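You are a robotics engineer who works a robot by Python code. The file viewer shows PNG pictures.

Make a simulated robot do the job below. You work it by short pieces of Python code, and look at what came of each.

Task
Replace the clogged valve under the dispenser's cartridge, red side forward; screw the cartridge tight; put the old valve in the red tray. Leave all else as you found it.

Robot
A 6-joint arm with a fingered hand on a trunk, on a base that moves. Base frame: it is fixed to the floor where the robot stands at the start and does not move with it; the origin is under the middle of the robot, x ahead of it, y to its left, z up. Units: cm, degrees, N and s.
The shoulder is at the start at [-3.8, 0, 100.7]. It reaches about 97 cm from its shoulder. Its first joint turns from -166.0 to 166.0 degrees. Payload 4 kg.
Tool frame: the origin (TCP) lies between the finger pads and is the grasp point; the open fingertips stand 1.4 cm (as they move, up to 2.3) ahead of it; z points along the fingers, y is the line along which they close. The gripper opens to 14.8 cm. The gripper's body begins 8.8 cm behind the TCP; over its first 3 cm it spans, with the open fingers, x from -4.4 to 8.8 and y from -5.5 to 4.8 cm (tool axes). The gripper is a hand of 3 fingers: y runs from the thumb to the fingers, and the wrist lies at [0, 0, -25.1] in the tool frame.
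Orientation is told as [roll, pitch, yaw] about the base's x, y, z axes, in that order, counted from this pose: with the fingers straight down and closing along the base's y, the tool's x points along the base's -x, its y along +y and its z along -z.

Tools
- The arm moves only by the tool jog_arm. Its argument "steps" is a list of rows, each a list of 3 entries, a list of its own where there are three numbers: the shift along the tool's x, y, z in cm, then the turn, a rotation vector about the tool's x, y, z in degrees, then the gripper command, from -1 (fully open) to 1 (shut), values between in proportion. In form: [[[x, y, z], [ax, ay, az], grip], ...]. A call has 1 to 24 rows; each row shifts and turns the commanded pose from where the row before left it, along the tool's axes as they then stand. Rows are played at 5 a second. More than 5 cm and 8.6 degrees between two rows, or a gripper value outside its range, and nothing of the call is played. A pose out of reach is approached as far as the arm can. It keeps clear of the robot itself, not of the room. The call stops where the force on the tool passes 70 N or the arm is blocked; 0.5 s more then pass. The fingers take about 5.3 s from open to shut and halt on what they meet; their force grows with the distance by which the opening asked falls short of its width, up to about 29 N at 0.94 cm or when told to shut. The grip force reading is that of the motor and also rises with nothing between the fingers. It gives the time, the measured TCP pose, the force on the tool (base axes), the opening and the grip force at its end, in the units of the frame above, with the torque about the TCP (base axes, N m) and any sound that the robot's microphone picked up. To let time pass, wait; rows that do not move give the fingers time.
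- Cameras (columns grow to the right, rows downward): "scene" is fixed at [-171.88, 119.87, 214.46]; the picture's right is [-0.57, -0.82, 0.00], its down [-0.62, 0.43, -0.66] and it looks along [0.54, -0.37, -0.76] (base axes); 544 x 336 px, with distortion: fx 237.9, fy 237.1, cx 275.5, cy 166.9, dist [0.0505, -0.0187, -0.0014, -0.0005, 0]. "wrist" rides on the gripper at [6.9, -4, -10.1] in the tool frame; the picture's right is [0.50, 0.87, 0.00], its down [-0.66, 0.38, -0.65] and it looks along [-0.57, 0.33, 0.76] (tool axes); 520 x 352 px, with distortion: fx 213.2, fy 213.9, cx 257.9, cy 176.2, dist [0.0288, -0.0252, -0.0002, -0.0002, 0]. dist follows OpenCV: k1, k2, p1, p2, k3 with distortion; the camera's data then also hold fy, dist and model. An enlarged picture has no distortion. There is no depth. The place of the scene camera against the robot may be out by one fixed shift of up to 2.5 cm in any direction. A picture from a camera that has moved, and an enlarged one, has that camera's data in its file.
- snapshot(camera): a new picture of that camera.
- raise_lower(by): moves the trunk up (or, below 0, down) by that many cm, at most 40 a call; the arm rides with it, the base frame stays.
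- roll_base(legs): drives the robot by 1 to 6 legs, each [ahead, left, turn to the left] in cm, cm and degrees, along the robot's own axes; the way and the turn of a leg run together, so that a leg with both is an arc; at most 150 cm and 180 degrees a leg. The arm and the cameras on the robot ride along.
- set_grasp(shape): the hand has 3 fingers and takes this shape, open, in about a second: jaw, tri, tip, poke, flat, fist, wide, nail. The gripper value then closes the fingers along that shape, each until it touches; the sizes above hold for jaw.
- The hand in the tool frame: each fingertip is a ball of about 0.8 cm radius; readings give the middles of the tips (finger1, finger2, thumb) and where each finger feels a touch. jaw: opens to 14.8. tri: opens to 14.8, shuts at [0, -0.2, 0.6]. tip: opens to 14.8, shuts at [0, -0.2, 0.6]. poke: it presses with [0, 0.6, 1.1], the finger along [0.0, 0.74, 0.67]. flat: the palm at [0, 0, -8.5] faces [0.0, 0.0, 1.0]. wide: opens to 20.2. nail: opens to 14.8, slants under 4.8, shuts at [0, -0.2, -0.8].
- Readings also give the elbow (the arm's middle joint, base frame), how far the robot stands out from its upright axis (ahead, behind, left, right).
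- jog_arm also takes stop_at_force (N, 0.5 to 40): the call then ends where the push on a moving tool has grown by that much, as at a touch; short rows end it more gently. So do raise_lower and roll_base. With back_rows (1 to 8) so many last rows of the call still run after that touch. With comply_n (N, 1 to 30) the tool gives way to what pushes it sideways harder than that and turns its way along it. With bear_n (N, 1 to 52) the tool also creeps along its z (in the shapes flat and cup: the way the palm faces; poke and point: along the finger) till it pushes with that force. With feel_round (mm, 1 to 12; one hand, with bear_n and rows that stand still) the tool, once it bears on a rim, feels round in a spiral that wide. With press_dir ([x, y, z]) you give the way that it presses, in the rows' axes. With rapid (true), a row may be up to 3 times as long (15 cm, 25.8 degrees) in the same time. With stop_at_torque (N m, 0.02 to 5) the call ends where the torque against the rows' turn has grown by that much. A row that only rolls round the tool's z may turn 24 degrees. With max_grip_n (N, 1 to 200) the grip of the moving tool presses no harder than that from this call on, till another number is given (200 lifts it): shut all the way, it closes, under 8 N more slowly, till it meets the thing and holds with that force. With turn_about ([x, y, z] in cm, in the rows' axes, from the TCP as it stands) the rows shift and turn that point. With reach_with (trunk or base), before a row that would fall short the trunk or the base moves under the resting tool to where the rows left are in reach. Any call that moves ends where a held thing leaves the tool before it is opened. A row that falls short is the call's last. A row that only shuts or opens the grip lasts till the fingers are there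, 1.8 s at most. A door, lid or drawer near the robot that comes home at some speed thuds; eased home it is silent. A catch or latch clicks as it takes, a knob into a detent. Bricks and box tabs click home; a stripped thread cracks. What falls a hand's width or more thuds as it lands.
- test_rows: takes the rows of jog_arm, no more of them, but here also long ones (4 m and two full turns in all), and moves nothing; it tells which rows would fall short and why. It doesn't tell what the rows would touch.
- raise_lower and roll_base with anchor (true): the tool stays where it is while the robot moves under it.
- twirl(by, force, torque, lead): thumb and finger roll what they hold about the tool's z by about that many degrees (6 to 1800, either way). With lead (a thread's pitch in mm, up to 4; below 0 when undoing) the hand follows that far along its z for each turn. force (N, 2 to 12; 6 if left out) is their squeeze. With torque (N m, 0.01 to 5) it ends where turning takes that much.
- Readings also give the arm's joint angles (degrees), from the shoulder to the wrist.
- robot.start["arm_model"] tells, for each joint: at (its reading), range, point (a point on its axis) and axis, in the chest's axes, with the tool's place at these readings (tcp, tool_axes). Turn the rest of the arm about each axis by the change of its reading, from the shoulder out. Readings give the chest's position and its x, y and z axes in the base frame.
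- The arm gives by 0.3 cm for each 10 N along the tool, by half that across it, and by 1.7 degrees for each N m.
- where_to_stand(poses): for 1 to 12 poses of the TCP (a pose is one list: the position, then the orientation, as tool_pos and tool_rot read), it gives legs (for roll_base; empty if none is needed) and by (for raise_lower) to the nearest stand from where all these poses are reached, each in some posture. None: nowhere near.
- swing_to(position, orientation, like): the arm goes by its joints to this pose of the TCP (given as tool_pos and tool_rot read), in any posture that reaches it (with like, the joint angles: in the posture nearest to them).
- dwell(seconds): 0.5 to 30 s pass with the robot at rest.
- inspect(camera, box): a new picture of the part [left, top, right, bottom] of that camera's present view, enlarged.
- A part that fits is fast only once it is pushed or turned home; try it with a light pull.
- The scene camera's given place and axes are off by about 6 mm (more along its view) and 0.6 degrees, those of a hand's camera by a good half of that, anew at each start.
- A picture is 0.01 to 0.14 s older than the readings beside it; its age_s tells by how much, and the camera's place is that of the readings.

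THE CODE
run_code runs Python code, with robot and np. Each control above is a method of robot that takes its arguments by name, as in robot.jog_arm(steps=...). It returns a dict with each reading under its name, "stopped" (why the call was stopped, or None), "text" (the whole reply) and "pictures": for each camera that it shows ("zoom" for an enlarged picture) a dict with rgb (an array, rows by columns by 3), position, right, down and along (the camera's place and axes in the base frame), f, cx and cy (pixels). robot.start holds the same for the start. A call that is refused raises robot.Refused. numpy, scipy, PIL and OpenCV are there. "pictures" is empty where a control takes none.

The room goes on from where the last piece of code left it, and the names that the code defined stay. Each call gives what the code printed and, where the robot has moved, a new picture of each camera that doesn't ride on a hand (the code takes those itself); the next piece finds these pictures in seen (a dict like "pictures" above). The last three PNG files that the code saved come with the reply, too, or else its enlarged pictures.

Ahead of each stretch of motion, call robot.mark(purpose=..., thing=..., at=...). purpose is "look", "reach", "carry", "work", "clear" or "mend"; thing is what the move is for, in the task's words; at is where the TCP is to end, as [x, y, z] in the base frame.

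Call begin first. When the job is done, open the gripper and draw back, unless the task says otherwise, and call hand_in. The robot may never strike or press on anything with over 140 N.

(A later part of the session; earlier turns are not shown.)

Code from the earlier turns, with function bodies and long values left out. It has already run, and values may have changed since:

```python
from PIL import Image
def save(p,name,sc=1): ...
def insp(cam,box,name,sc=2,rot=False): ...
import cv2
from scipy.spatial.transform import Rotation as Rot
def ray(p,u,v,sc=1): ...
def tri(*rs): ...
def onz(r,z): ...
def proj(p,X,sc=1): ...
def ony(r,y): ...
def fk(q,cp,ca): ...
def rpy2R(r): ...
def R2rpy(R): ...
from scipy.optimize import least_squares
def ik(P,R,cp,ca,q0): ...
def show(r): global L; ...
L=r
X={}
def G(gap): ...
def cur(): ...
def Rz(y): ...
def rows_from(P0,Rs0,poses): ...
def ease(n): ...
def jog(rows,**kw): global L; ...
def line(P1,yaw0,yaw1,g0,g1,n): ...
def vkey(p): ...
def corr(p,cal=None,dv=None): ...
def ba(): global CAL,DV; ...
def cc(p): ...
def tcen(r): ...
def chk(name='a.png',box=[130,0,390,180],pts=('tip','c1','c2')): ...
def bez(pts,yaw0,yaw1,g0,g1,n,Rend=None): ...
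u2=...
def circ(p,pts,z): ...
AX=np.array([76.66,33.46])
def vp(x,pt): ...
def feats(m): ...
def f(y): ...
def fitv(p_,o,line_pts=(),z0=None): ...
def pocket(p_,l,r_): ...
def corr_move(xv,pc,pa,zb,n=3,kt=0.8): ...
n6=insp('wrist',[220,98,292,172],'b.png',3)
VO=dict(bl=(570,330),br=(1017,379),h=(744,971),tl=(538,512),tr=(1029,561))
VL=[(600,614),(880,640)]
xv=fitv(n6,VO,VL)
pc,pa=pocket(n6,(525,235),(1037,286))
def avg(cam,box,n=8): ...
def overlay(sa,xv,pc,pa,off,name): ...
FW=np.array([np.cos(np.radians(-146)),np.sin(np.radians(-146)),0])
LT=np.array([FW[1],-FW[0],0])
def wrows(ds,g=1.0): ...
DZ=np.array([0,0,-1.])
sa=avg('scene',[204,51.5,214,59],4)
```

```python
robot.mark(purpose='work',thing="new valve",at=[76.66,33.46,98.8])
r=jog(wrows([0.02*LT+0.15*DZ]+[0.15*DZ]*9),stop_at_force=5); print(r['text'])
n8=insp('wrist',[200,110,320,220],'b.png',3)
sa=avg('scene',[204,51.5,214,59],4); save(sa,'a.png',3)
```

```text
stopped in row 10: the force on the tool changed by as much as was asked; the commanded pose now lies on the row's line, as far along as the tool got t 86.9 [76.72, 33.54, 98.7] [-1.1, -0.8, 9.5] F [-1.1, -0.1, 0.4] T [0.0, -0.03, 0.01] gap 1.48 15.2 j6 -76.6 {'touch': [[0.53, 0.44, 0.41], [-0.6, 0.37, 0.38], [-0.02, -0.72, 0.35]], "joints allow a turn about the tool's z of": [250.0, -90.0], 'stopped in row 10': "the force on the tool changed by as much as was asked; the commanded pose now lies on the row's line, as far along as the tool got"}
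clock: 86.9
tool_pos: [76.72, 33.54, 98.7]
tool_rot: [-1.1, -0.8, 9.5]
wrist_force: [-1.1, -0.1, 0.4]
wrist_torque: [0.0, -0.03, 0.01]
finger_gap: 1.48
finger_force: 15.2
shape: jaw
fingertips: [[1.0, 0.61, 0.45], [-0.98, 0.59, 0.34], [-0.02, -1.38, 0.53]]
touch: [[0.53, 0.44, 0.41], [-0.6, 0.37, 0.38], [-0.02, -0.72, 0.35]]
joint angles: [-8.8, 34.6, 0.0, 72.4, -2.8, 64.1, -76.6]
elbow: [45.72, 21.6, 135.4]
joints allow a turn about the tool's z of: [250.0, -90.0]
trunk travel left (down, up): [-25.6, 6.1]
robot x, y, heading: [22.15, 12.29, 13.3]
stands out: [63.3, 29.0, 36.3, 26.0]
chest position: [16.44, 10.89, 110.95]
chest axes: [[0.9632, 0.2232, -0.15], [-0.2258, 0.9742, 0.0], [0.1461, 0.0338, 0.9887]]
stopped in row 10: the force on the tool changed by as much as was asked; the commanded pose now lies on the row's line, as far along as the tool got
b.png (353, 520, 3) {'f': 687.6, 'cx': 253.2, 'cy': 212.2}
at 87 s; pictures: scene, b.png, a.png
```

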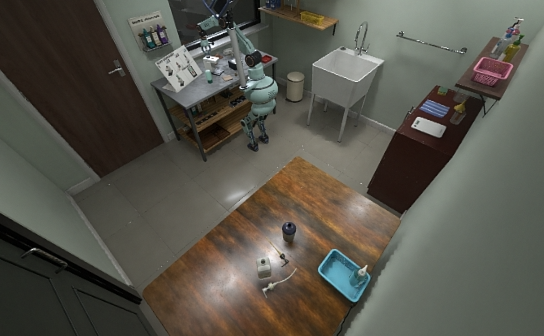

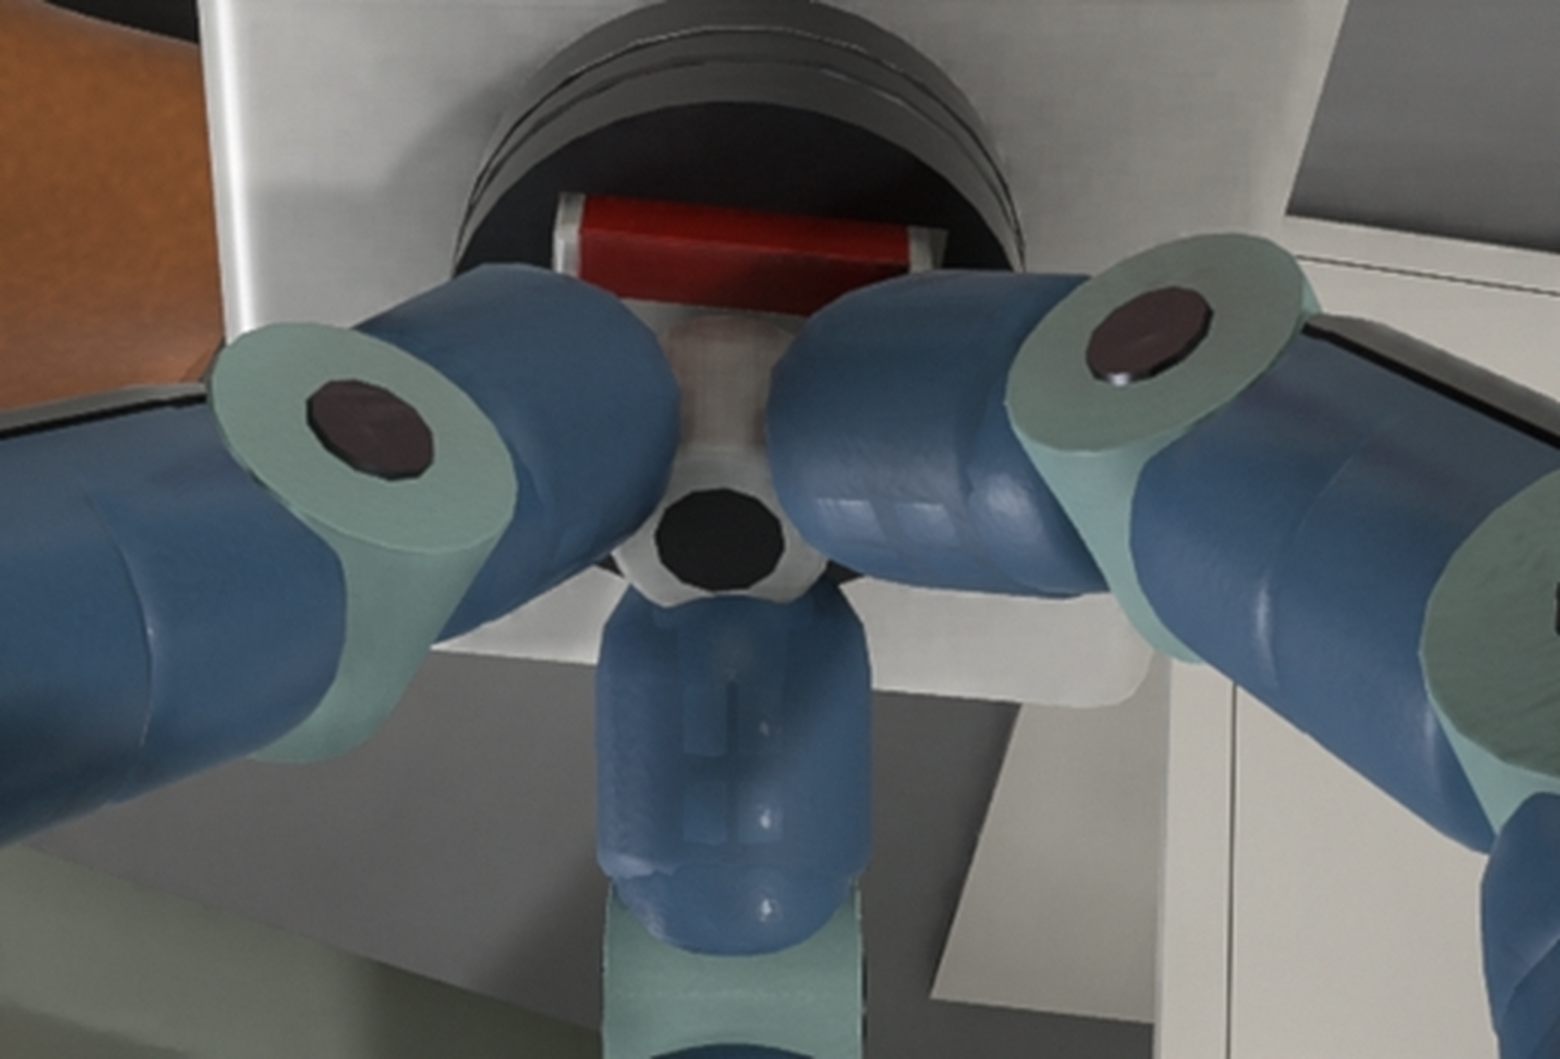

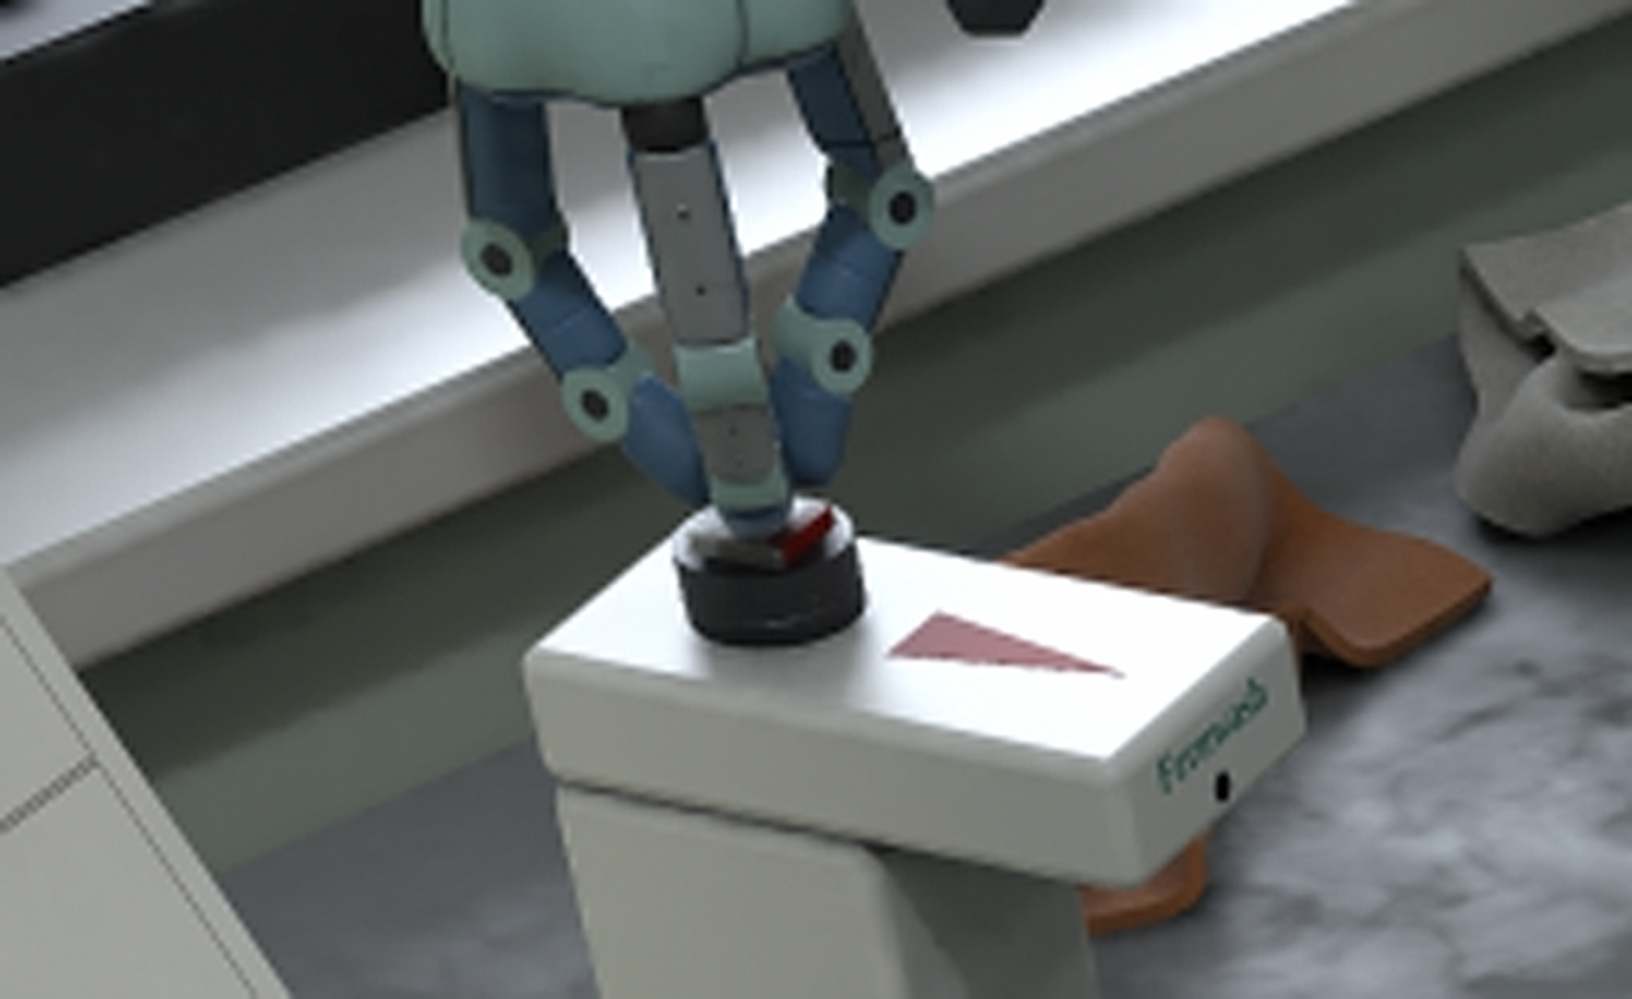

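```python
robot.mark(purpose='clear',thing="new valve",at=[76.66,33.46,102.8])
rows=[[[0,0,0],[0,0,0],G(3.0)]]+bez([[76.66,33.48,102.8]],9.5,12,G(3.0),G(4.5),5)
r=jog(rows)
m1=insp('wrist',[225,95,290,145],'c.png',3)
s3=insp('scene',[198,44,218,64],'b.png',2)
```

```text
None t 89.1 [76.69, 33.42, 102.8] [0.0, 0.0, 12.3] F [-0.2, 1.0, 0.6] T [-0.03, -0.02, 0.01] gap 4.43 0.0 j6 -80.7 {"joints allow a turn about the tool's z of": [250.0, -90.0]}
c.png (353, 520, 3) {'f': 1519.6, 'cx': 262.9, 'cy': 574.7}
b.png (333, 544, 3) {'f': 3763.3, 'cx': 1323.4, 'cy': 1930.1}
at 89 s; pictures: scene, c.png, b.png
```

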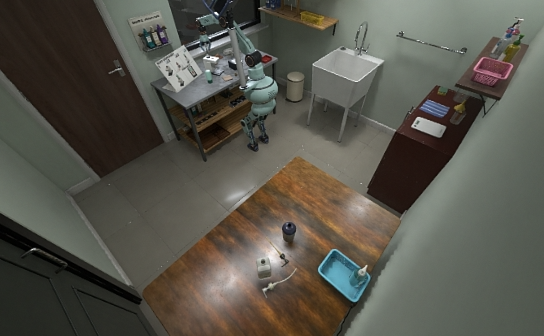

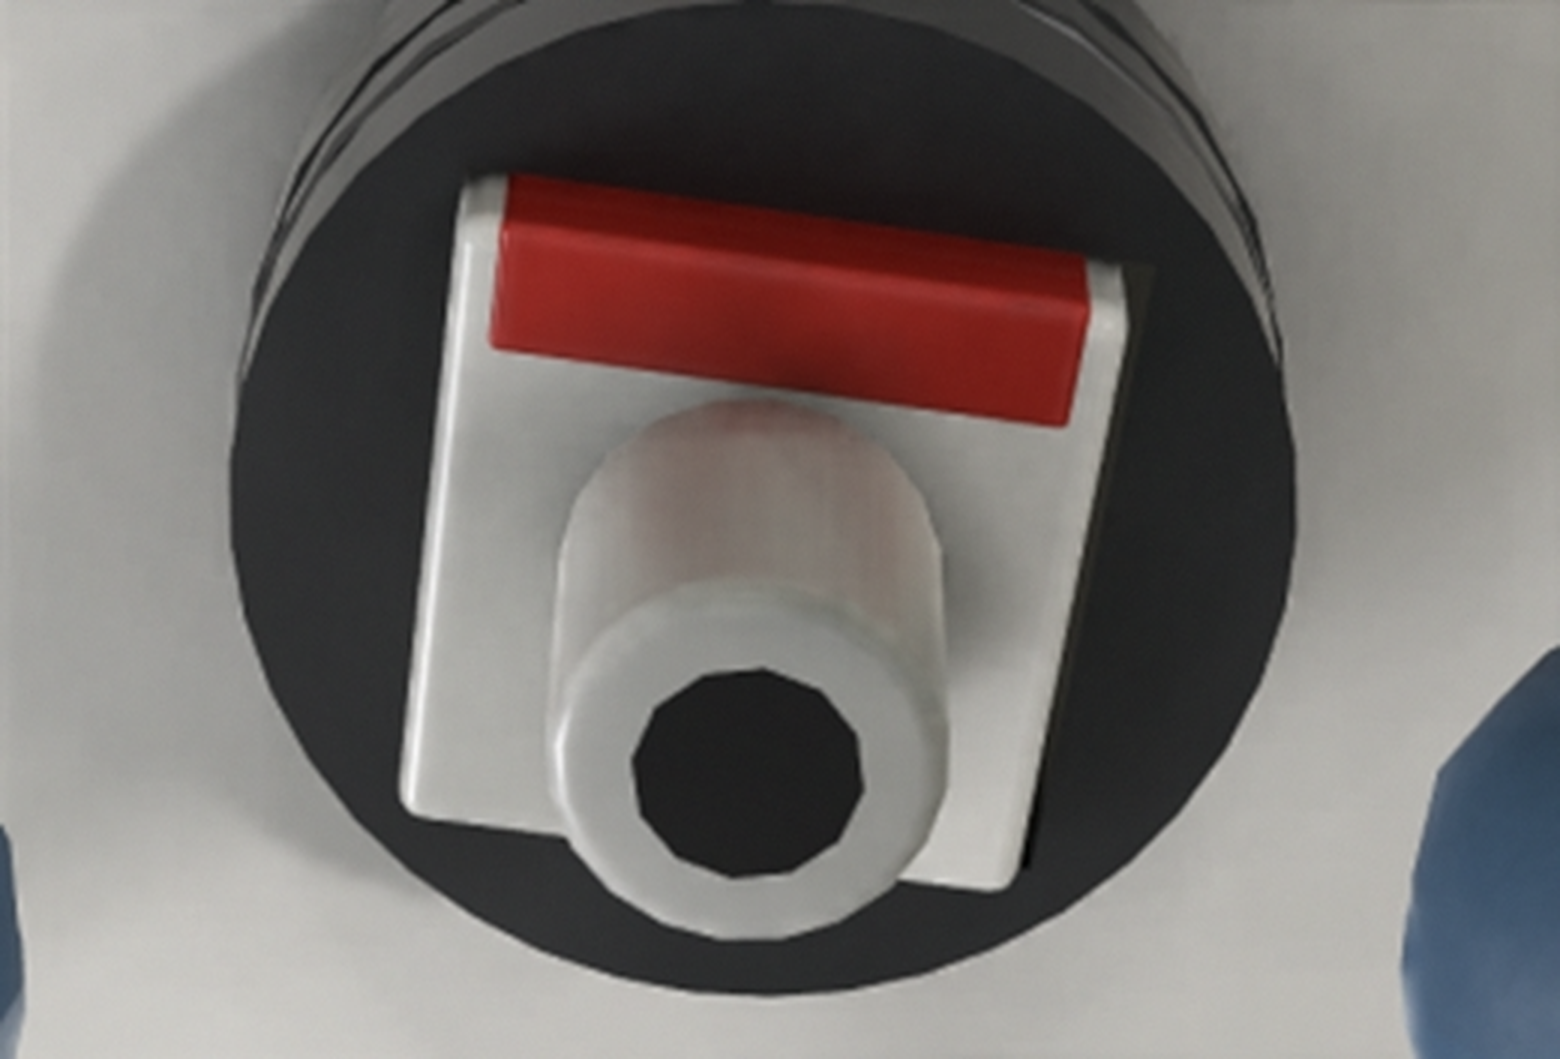

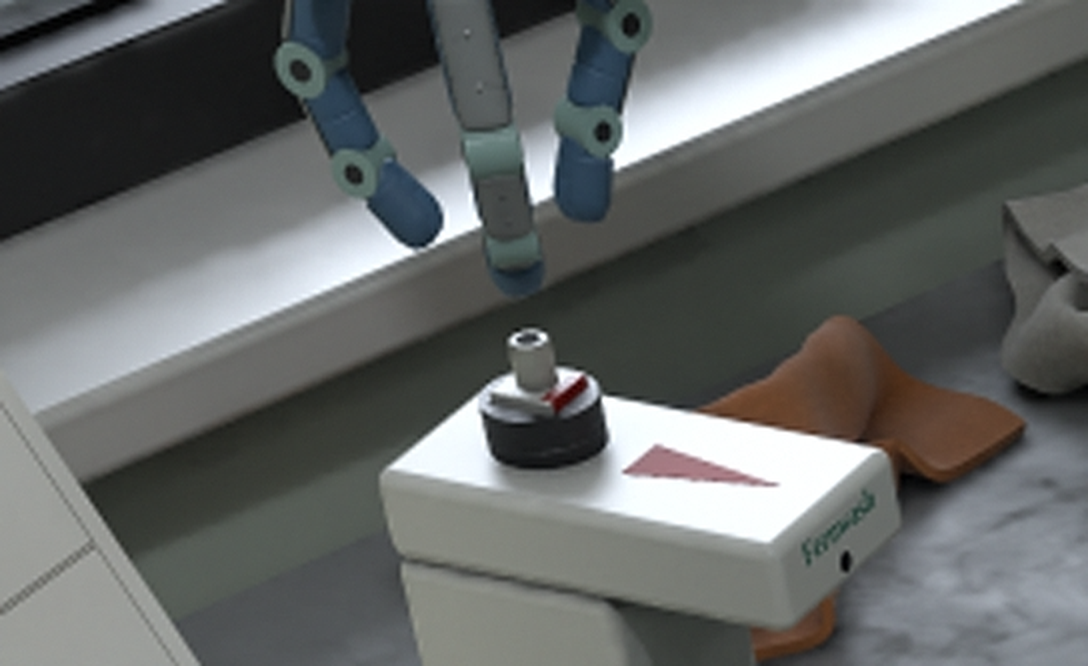

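```python
sil=[(u2,545,630),(u2,575,520),(u2,972,630),(u2,940,520)]
def f(x):
    o=[]
    for p_,u,v in sil:
        a,d=ray(cc(p_),u,v,3); d2=d[:2]/np.linalg.norm(d[:2]); w=x[:2]-a[:2]; o.append(abs(w[0]*d2[1]-w[1]*d2[0])-2.92)
    return o
print(least_squares(f,[56.8,44]).x)
robot.mark(purpose='reach',thing="dispenser's cartridge",at=[56.72,44.0,89.9])
rows=bez([[72,36,106],[57,44,107],[56.72,44,96]],12.3,85,G(4.5),G(8.5),13)
print(robot.test_rows(steps=rows)['text'])
r=jog(rows)
k1=insp('wrist',[130,0,390,180],'a.png',3)
```

```text
[56.67 43.99]
every row is in reach
fingertips at the last pose, as now bent (base frame): [[54.9, 41.6, 95.4], [55.4, 46.7, 95.4], [59.7, 43.8, 95.3]]
None t 92.1 [56.68, 43.87, 95.83] [-0.2, 0.1, 84.8] F [0.0, 0.8, 0.1] T [-0.01, -0.02, 0.01] gap 8.47 0.0 j6 -128.9 {"joints allow a turn about the tool's z of": [300.0, -40.0]}
a.png (353, 520, 3) {'f': 420.5, 'cx': 255.6, 'cy': 345.4}
at 92 s; pictures: scene, a.png
```

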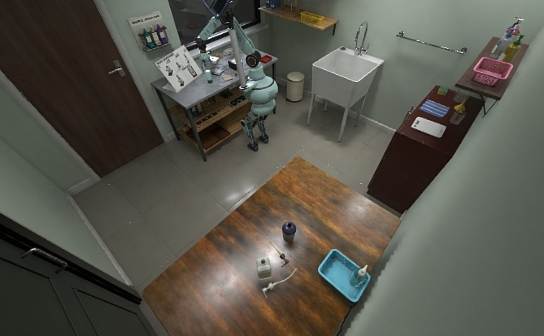

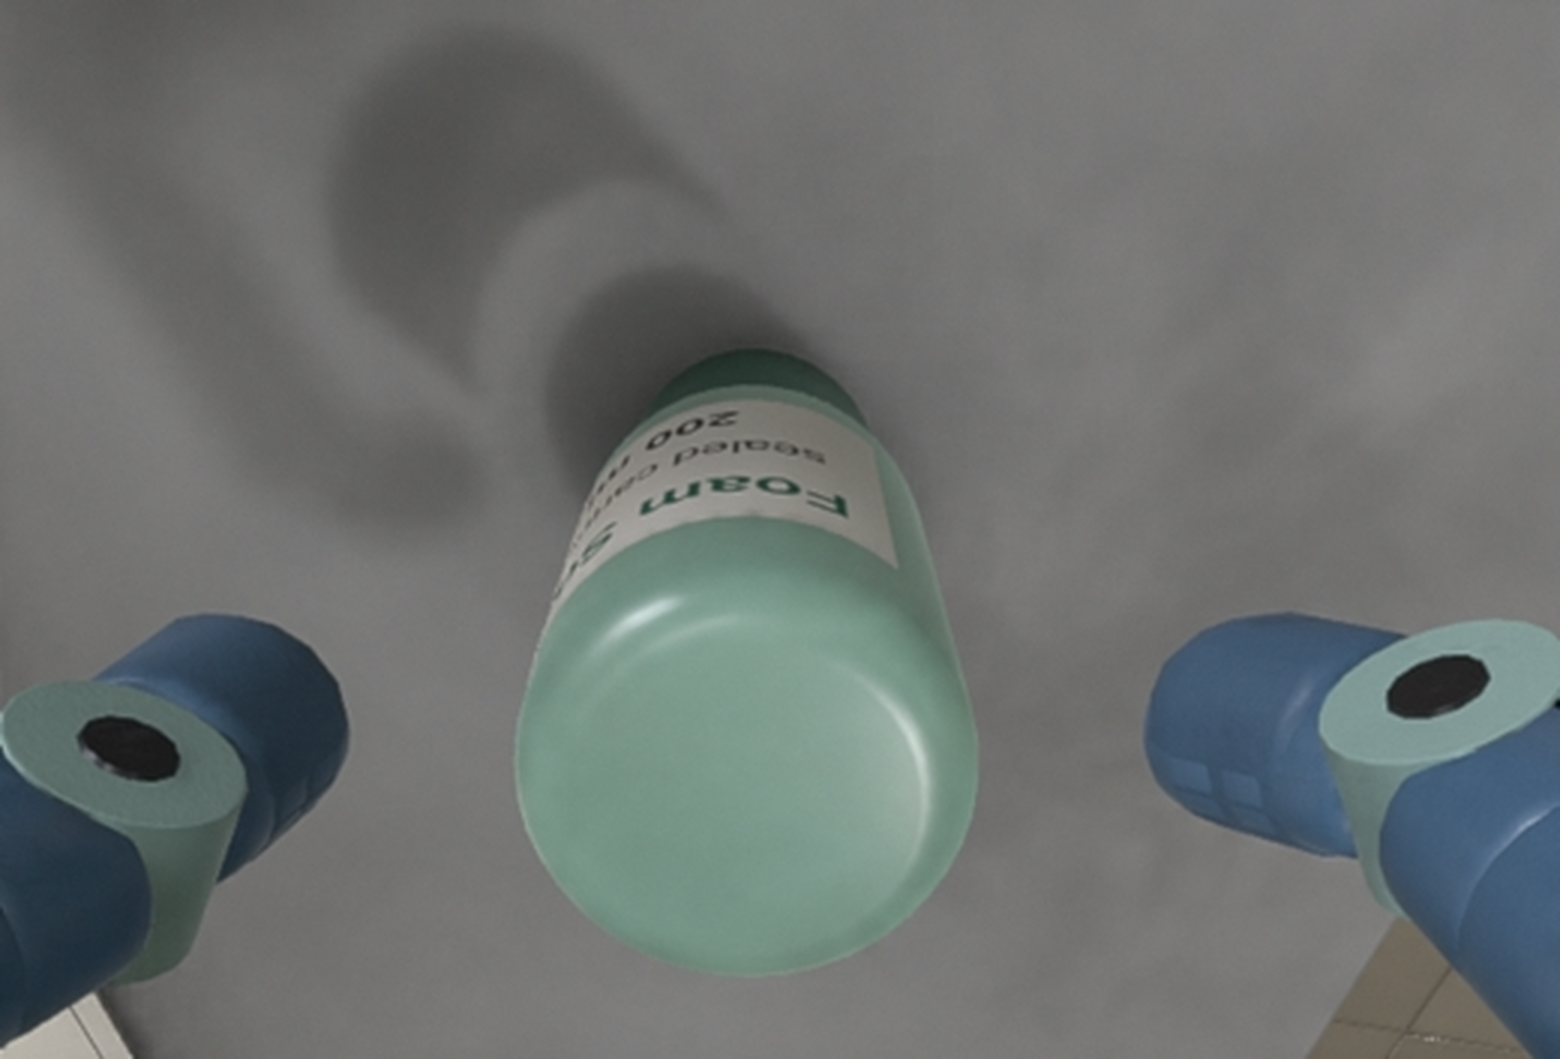

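```python
sil=[(u2,545,630),(u2,575,520),(u2,972,630),(u2,940,520),(k1,533,655),(k1,562,560),(k1,958,655),(k1,933,560)]
s=least_squares(f,[56.8,44]); print(s.x,s.fun); CB=s.x
rows=bez([[CB[0],CB[1],93],[CB[0],CB[1],89.85]],84.8,85,G(8.5),G(7.2),6)
r=jog(rows)
P,R=cur(); d=np.r_[CB-P[:2],0]; print(d)
d=d*0.8 if np.linalg.norm(d)>0.1 else d*0
r=jog(wrows([d],G(6.6))+[[[0,0,0],[0,0,0],G(6.1)],[[0,0,0],[0,0,0],1.0],[[0,0,0],[0,0,0],1.0]],max_grip_n=200); print(r['fingertips'],tcen(r)); CG=dict(r)
k2=insp('wrist',[150,55,370,245],'a.png',3)
```

```text
[56.63 43.99] [-0.06  0.01 -0.03  0.01 -0.02  0.01  0.01  0.02]
None t 93.7 [56.53, 44.23, 89.88] [0.3, -0.1, 84.9] F [-0.1, -0.3, -0.6] T [0.01, 0.0, 0.02] gap 7.15 0.1 j6 -128.7 {"joints allow a turn about the tool's z of": [300.0, -40.0]}
[ 0.1  -0.24  0.  ]
None t 94.9 [56.62, 43.98, 90.01] [0.2, -0.1, 84.9] F [-0.3, 0.0, 0.1] T [0.01, 0.01, -0.03] gap 5.56 28.8 j6 -129.0 {'mean force': [-0.31, 0.21, -0.16], 'touch': [[2.37, 1.4, 0.38], [-2.51, 1.49, 0.51], [0.04, -2.88, 0.5]], "joints allow a turn about the tool's z of": [300.0, -40.0]}
[[2.91, 1.56, 0.38], [-2.92, 1.7, 0.39], [-0.05, -3.35, 0.54]] [-0.1  -0.03  2.85]
a.png (353, 520, 3) {'f': 399.4, 'cx': 256.0, 'cy': 224.8}
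at 95 s; pictures: scene, a.png
```

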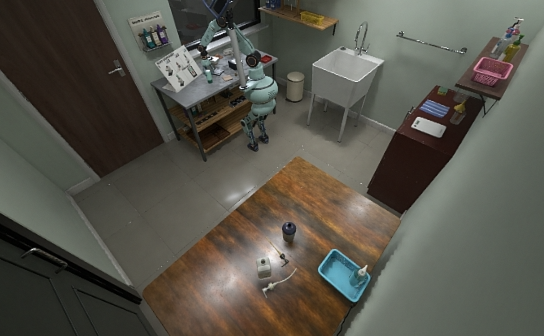

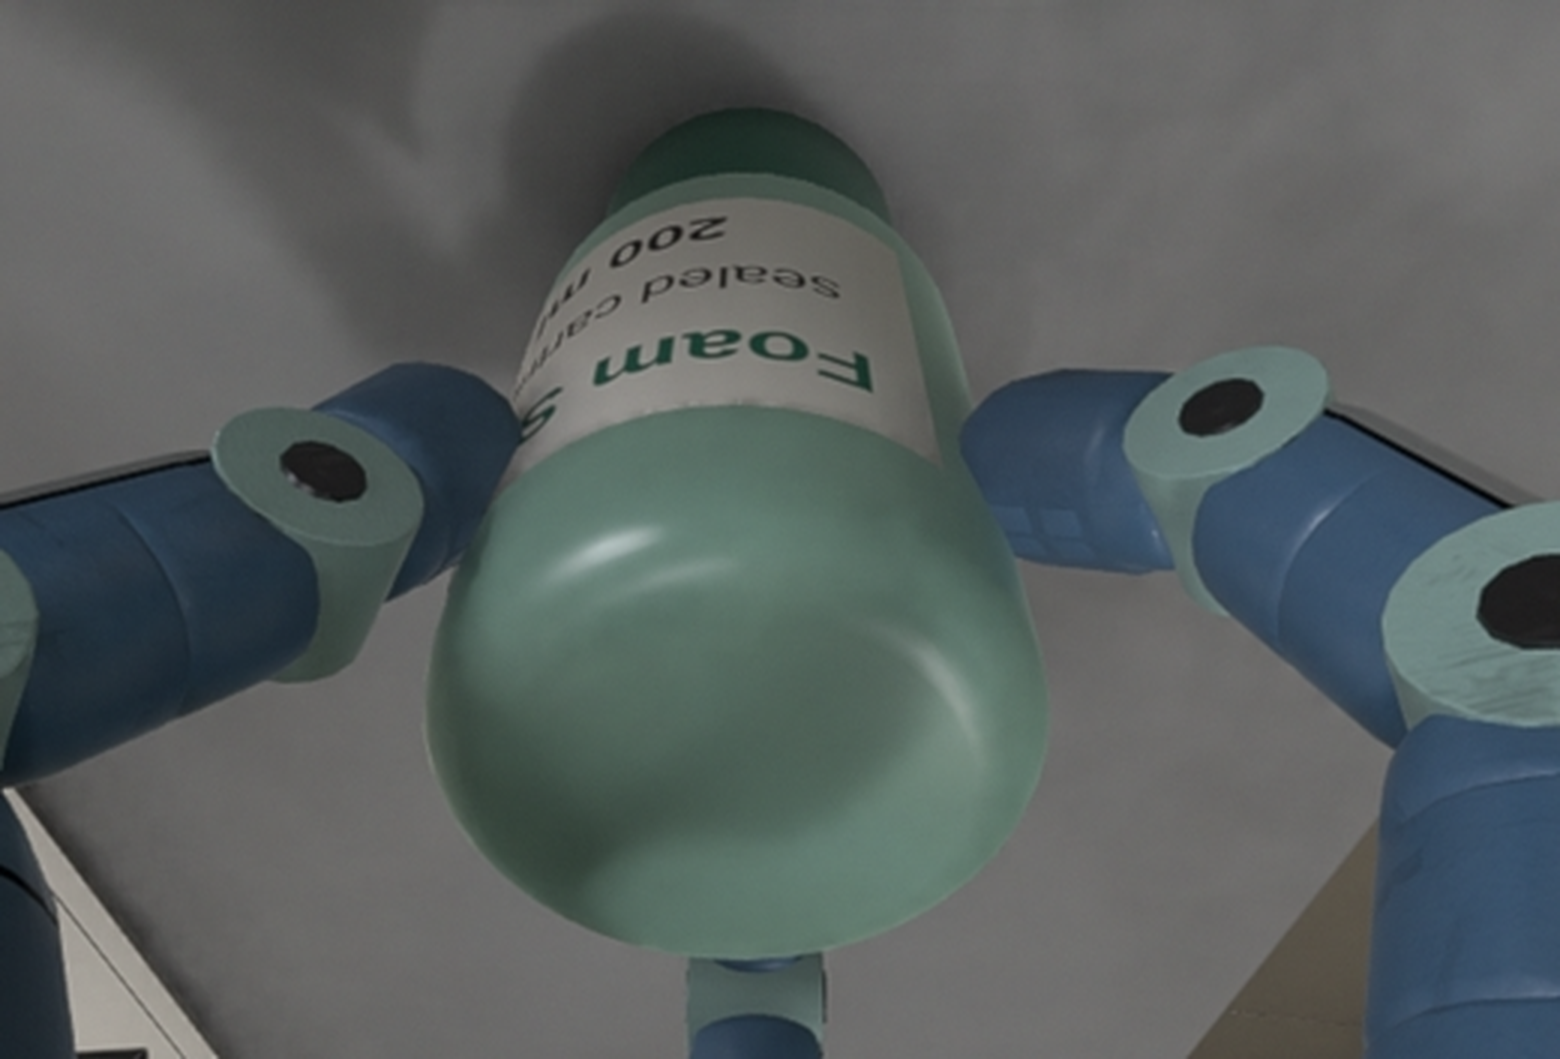

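```python
robot.mark(purpose='carry',thing="dispenser's cartridge",at=[76.66,33.46,105.9])
rows=bez([[56.6,44,108],[56,44.3,115],[73,35.5,115],[AX[0],AX[1],110.2]],84.9,95,1,1,18)
print(robot.test_rows(steps=rows)['text'])
P,R=cur()
for rw in rows:
    P=P+R@rw[0]; R=R@Rot.from_rotvec(rw[1],degrees=True).as_matrix(); print(P,end=' ')
r=jog(rows); print(tcen(r))
k3=insp('wrist',[150,55,370,245],'a.png',3)
k4=insp('wrist',[205,50,310,115],'b.png',3)
sa=avg('scene',[200,38,216,59],4); save(sa,'c.png',3)
```

```text
every row is in reach
fingertips at the last pose, as now bent (base frame): [[75.5, 30.6, 109.7], [74.8, 36.3, 109.7], [80.2, 33.9, 109.6]]
[56.62 43.98 91.01] [56.62 43.98 93.02] [56.63 43.98 95.52] [56.69 43.95 98.02] [ 56.83  43.87 100.52] [ 57.12  43.72 103.  ] [ 57.65  43.45 105.44] [ 58.53  42.99 107.73] [ 59.84  42.31 109.74] [ 61.58  41.4  111.29] [ 63.6   40.35 112.32] [ 65.76  39.23 112.9 ] [ 67.97  38.07 113.12] [ 70.18  36.91 113.01] [ 72.37  35.76 112.6 ] [ 74.47  34.64 111.84] [ 76.01  33.82 110.87] [ 76.66  33.46 110.2 ] None t 99.0 [76.81, 33.52, 110.11] [0.5, 0.0, 95.2] F [0.1, 0.1, -2.5] T [0.01, 0.02, 0.03] gap 5.56 28.6 j6 -163.6 {'touch': [[2.3, 1.38, 0.42], [-2.52, 1.4, 0.49], [-0.02, -2.88, 0.51]], "joints allow a turn about the tool's z of": [330.0, 0.0]}
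[-0.12 -0.07  2.82]
a.png (353, 520, 3) {'f': 399.4, 'cx': 256.0, 'cy': 224.8}
b.png (353, 520, 3) {'f': 1060.1, 'cx': 261.7, 'cy': 638.1}
at 99 s; pictures: scene, a.png, b.png, c.png
```

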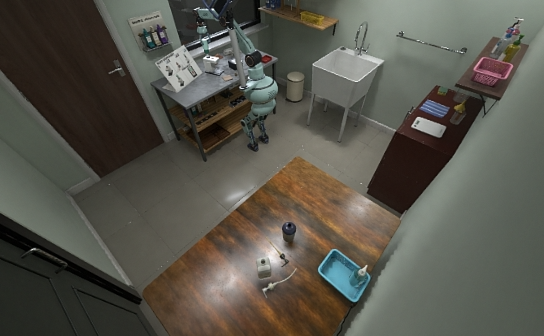

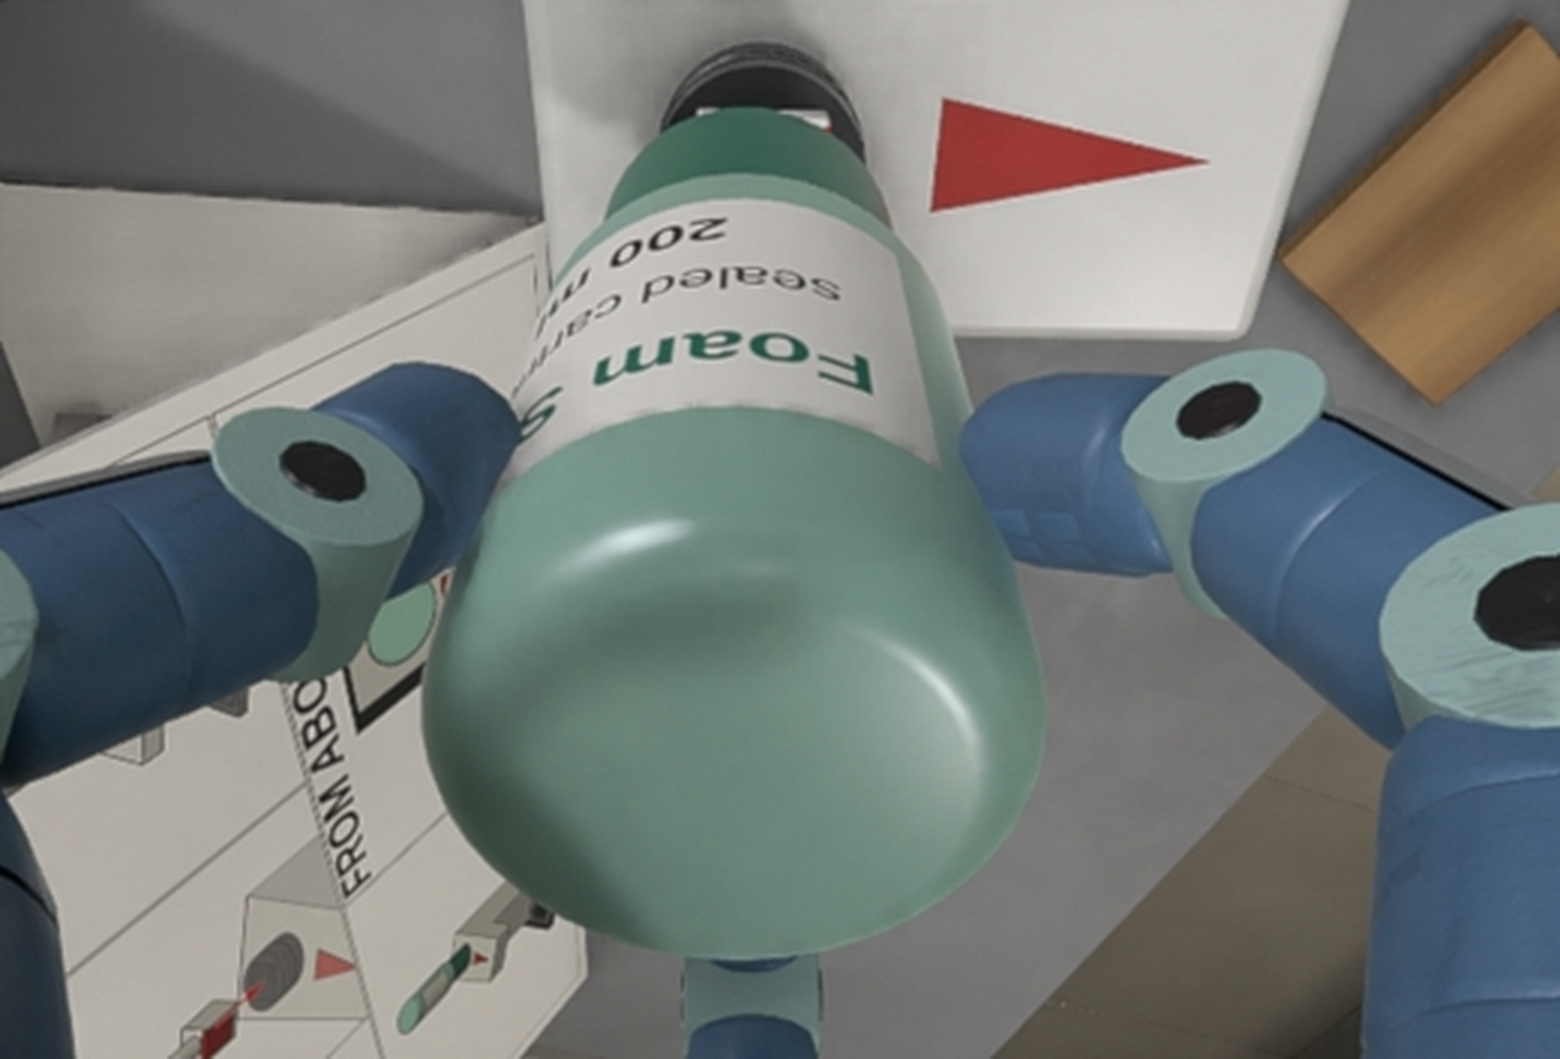

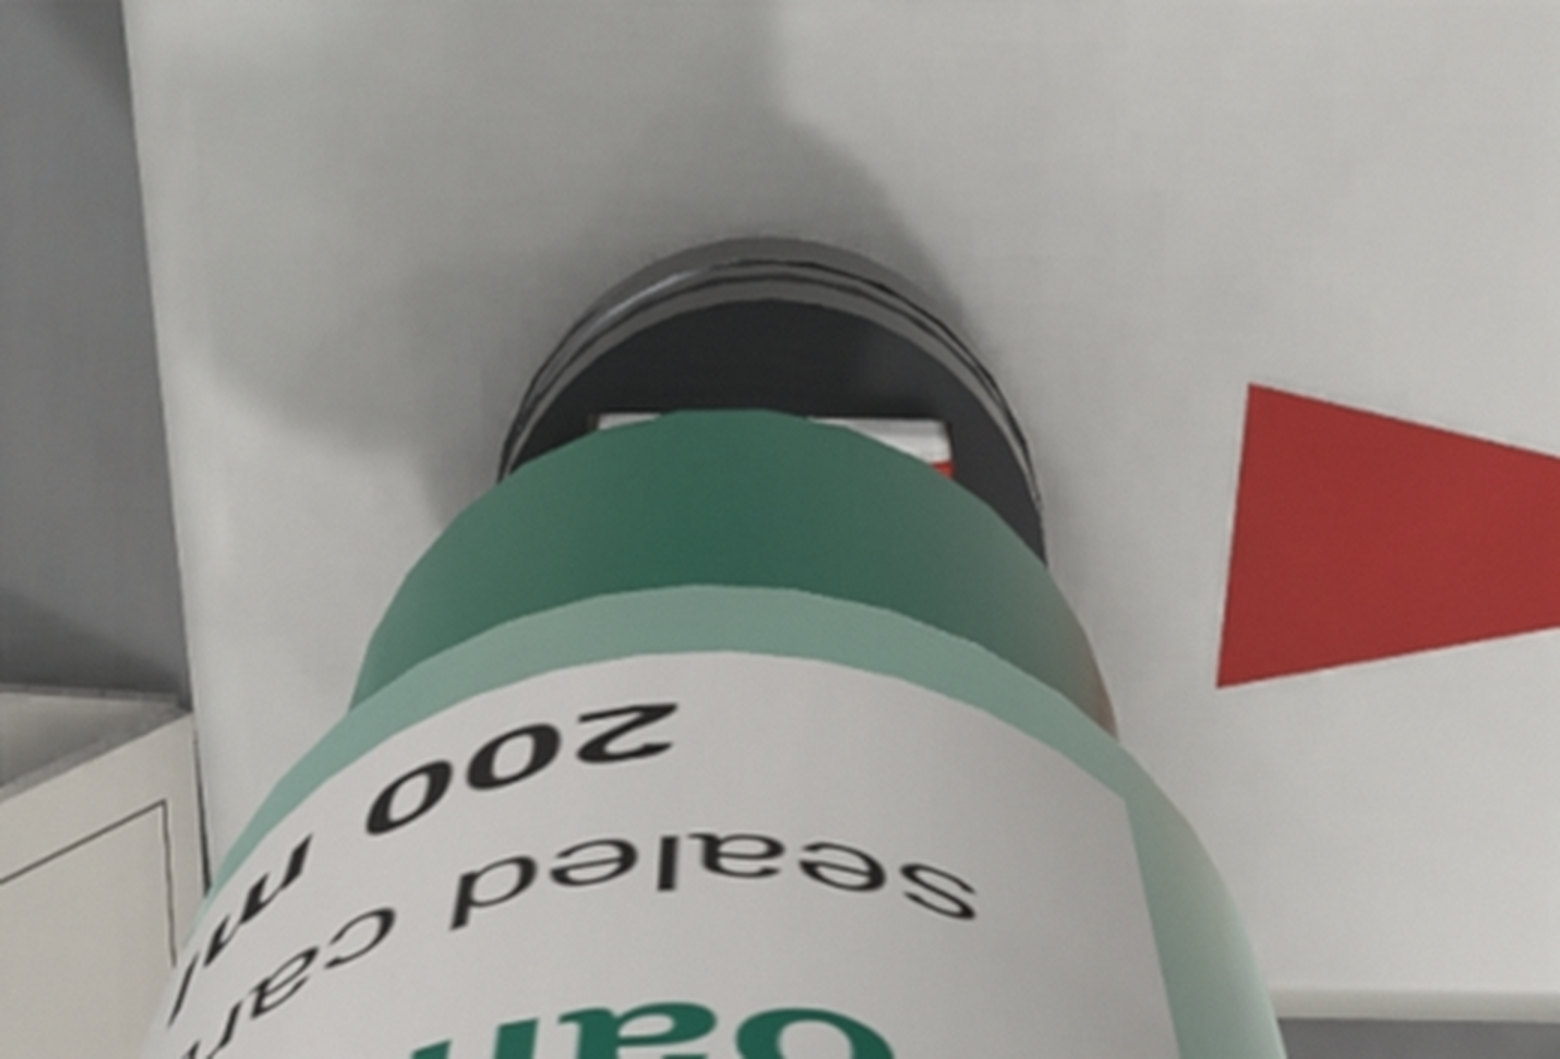

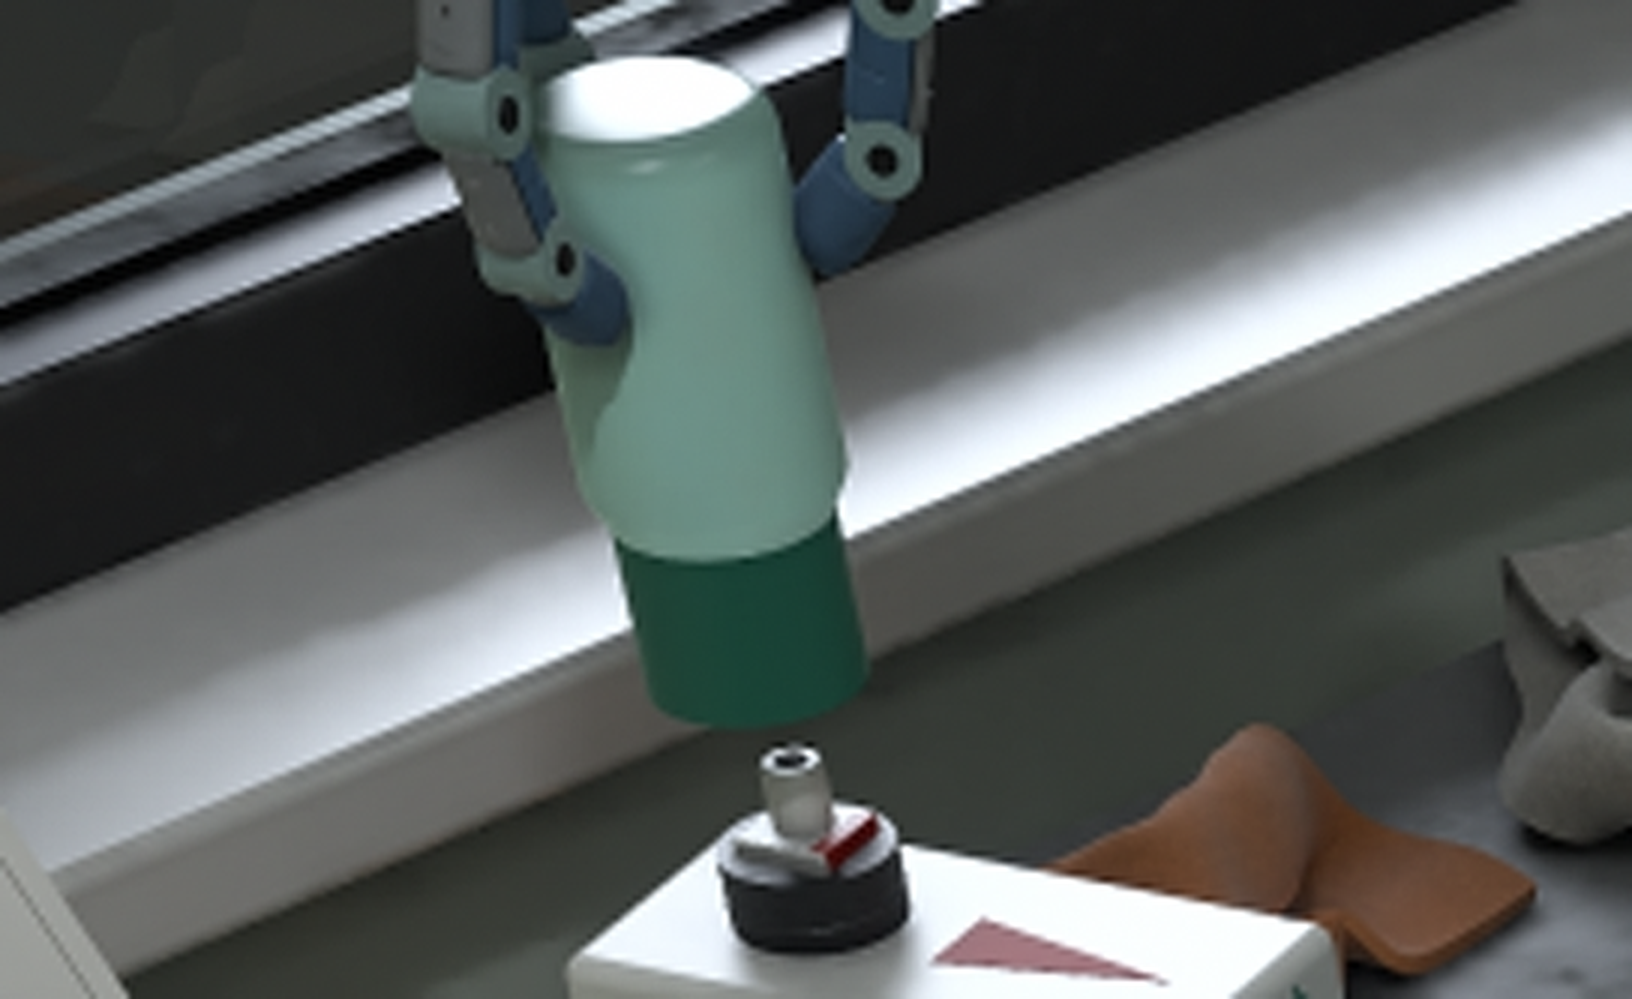

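```python
def circr(p,pts,z,r):
    Q=np.array([onz(ray(p,u,v,3),z)[:2] for u,v in pts]); s=least_squares(lambda x:np.linalg.norm(Q-x[:2],axis=1)-r,AX); return s.x,np.abs(s.fun).max()
q=cc(k4)
COL=[(735,408),(600,430),(510,476),(410,573),(372,645),(850,427),(950,479),(1047,568),(1090,650)]
for z in (100.2,100.4,100.6): print(z,circ(q,COL,z),circr(q,COL,z,2.4))
NK=[(765,299),(650,328),(570,390),(525,455),(880,327),(965,390),(1025,480)]
print(circ(q,NK,97.02),circr(q,NK,97.02,2.0))
for n,uv in [('c2',(1249,382)),('c1',(1217,689))]: print(onz(ray(q,*uv,3),95.43)-X[n])
print(onz(ray(q,588,413,3),97.02),onz(ray(q,952,420,3),97.02))
P,R=cur(); c=tcen(L); print(P+R@[c[0],c[1],0.5])
q=cc(k3)
for u,v in [(440,610),(1030,610)]:
    a,d=ray(q,u,v,3); d2=d[:2]/np.linalg.norm(d[:2]); w=(P+R@[c[0],c[1],-1.5])[:2]-a[:2]; print(w[0]*d2[1]-w[1]*d2[0])
```

```text
100.2 [76.55 33.77  2.48] (array([76.6 , 33.69]), np.float64(0.03706896834403972))
100.4 [76.59 33.71  2.46] (array([76.63, 33.65]), np.float64(0.025154845941838477))
100.6 [76.64 33.64  2.43] (array([76.66, 33.61]), np.float64(0.017471937131393833))
[76.52 33.37  1.94] (array([76.48, 33.43]), np.float64(0.027727969352963733))
[-0.12 -0.05  0.01]
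[-0.14 -0.04 -0.01]
[78.25 33.07 97.02] [76.17 31.67 97.02]
[ 76.86  33.64 109.61]
-2.784901196216759
3.033866031968227
at 99 s; pictures: none, as the robot has not moved
```

```python
P,R=cur(); P1=P+[-0.13,-0.11,0]
rows=rows_from(P,R,[(P1+[0,0,-0.6],Rz(95.2),1.0)]+[(P1+[0,0,-0.6-0.4*k],Rz(95.2),1.0) for k in range(1,7)])
r=jog(rows,stop_at_force=4)
k5=insp('wrist',[205,50,310,115],'b.png',3)
sa=avg('scene',[200,38,216,59],4); save(sa,'c.png',3)
```

```text
None t 100.8 [76.8, 33.43, 107.12] [-0.2, 0.0, 95.0] F [-0.7, -0.5, -1.7] T [0.01, 0.0, -0.03] gap 5.56 29.5 j6 -163.5 {'touch': [[2.33, 1.45, 0.39], [-2.49, 1.43, 0.54], [0.08, -2.91, 0.5]], "joints allow a turn about the tool's z of": [330.0, 0.0]}
b.png (353, 520, 3) {'f': 1060.1, 'cx': 261.7, 'cy': 638.1}
at 101 s; pictures: scene, b.png, c.png
```

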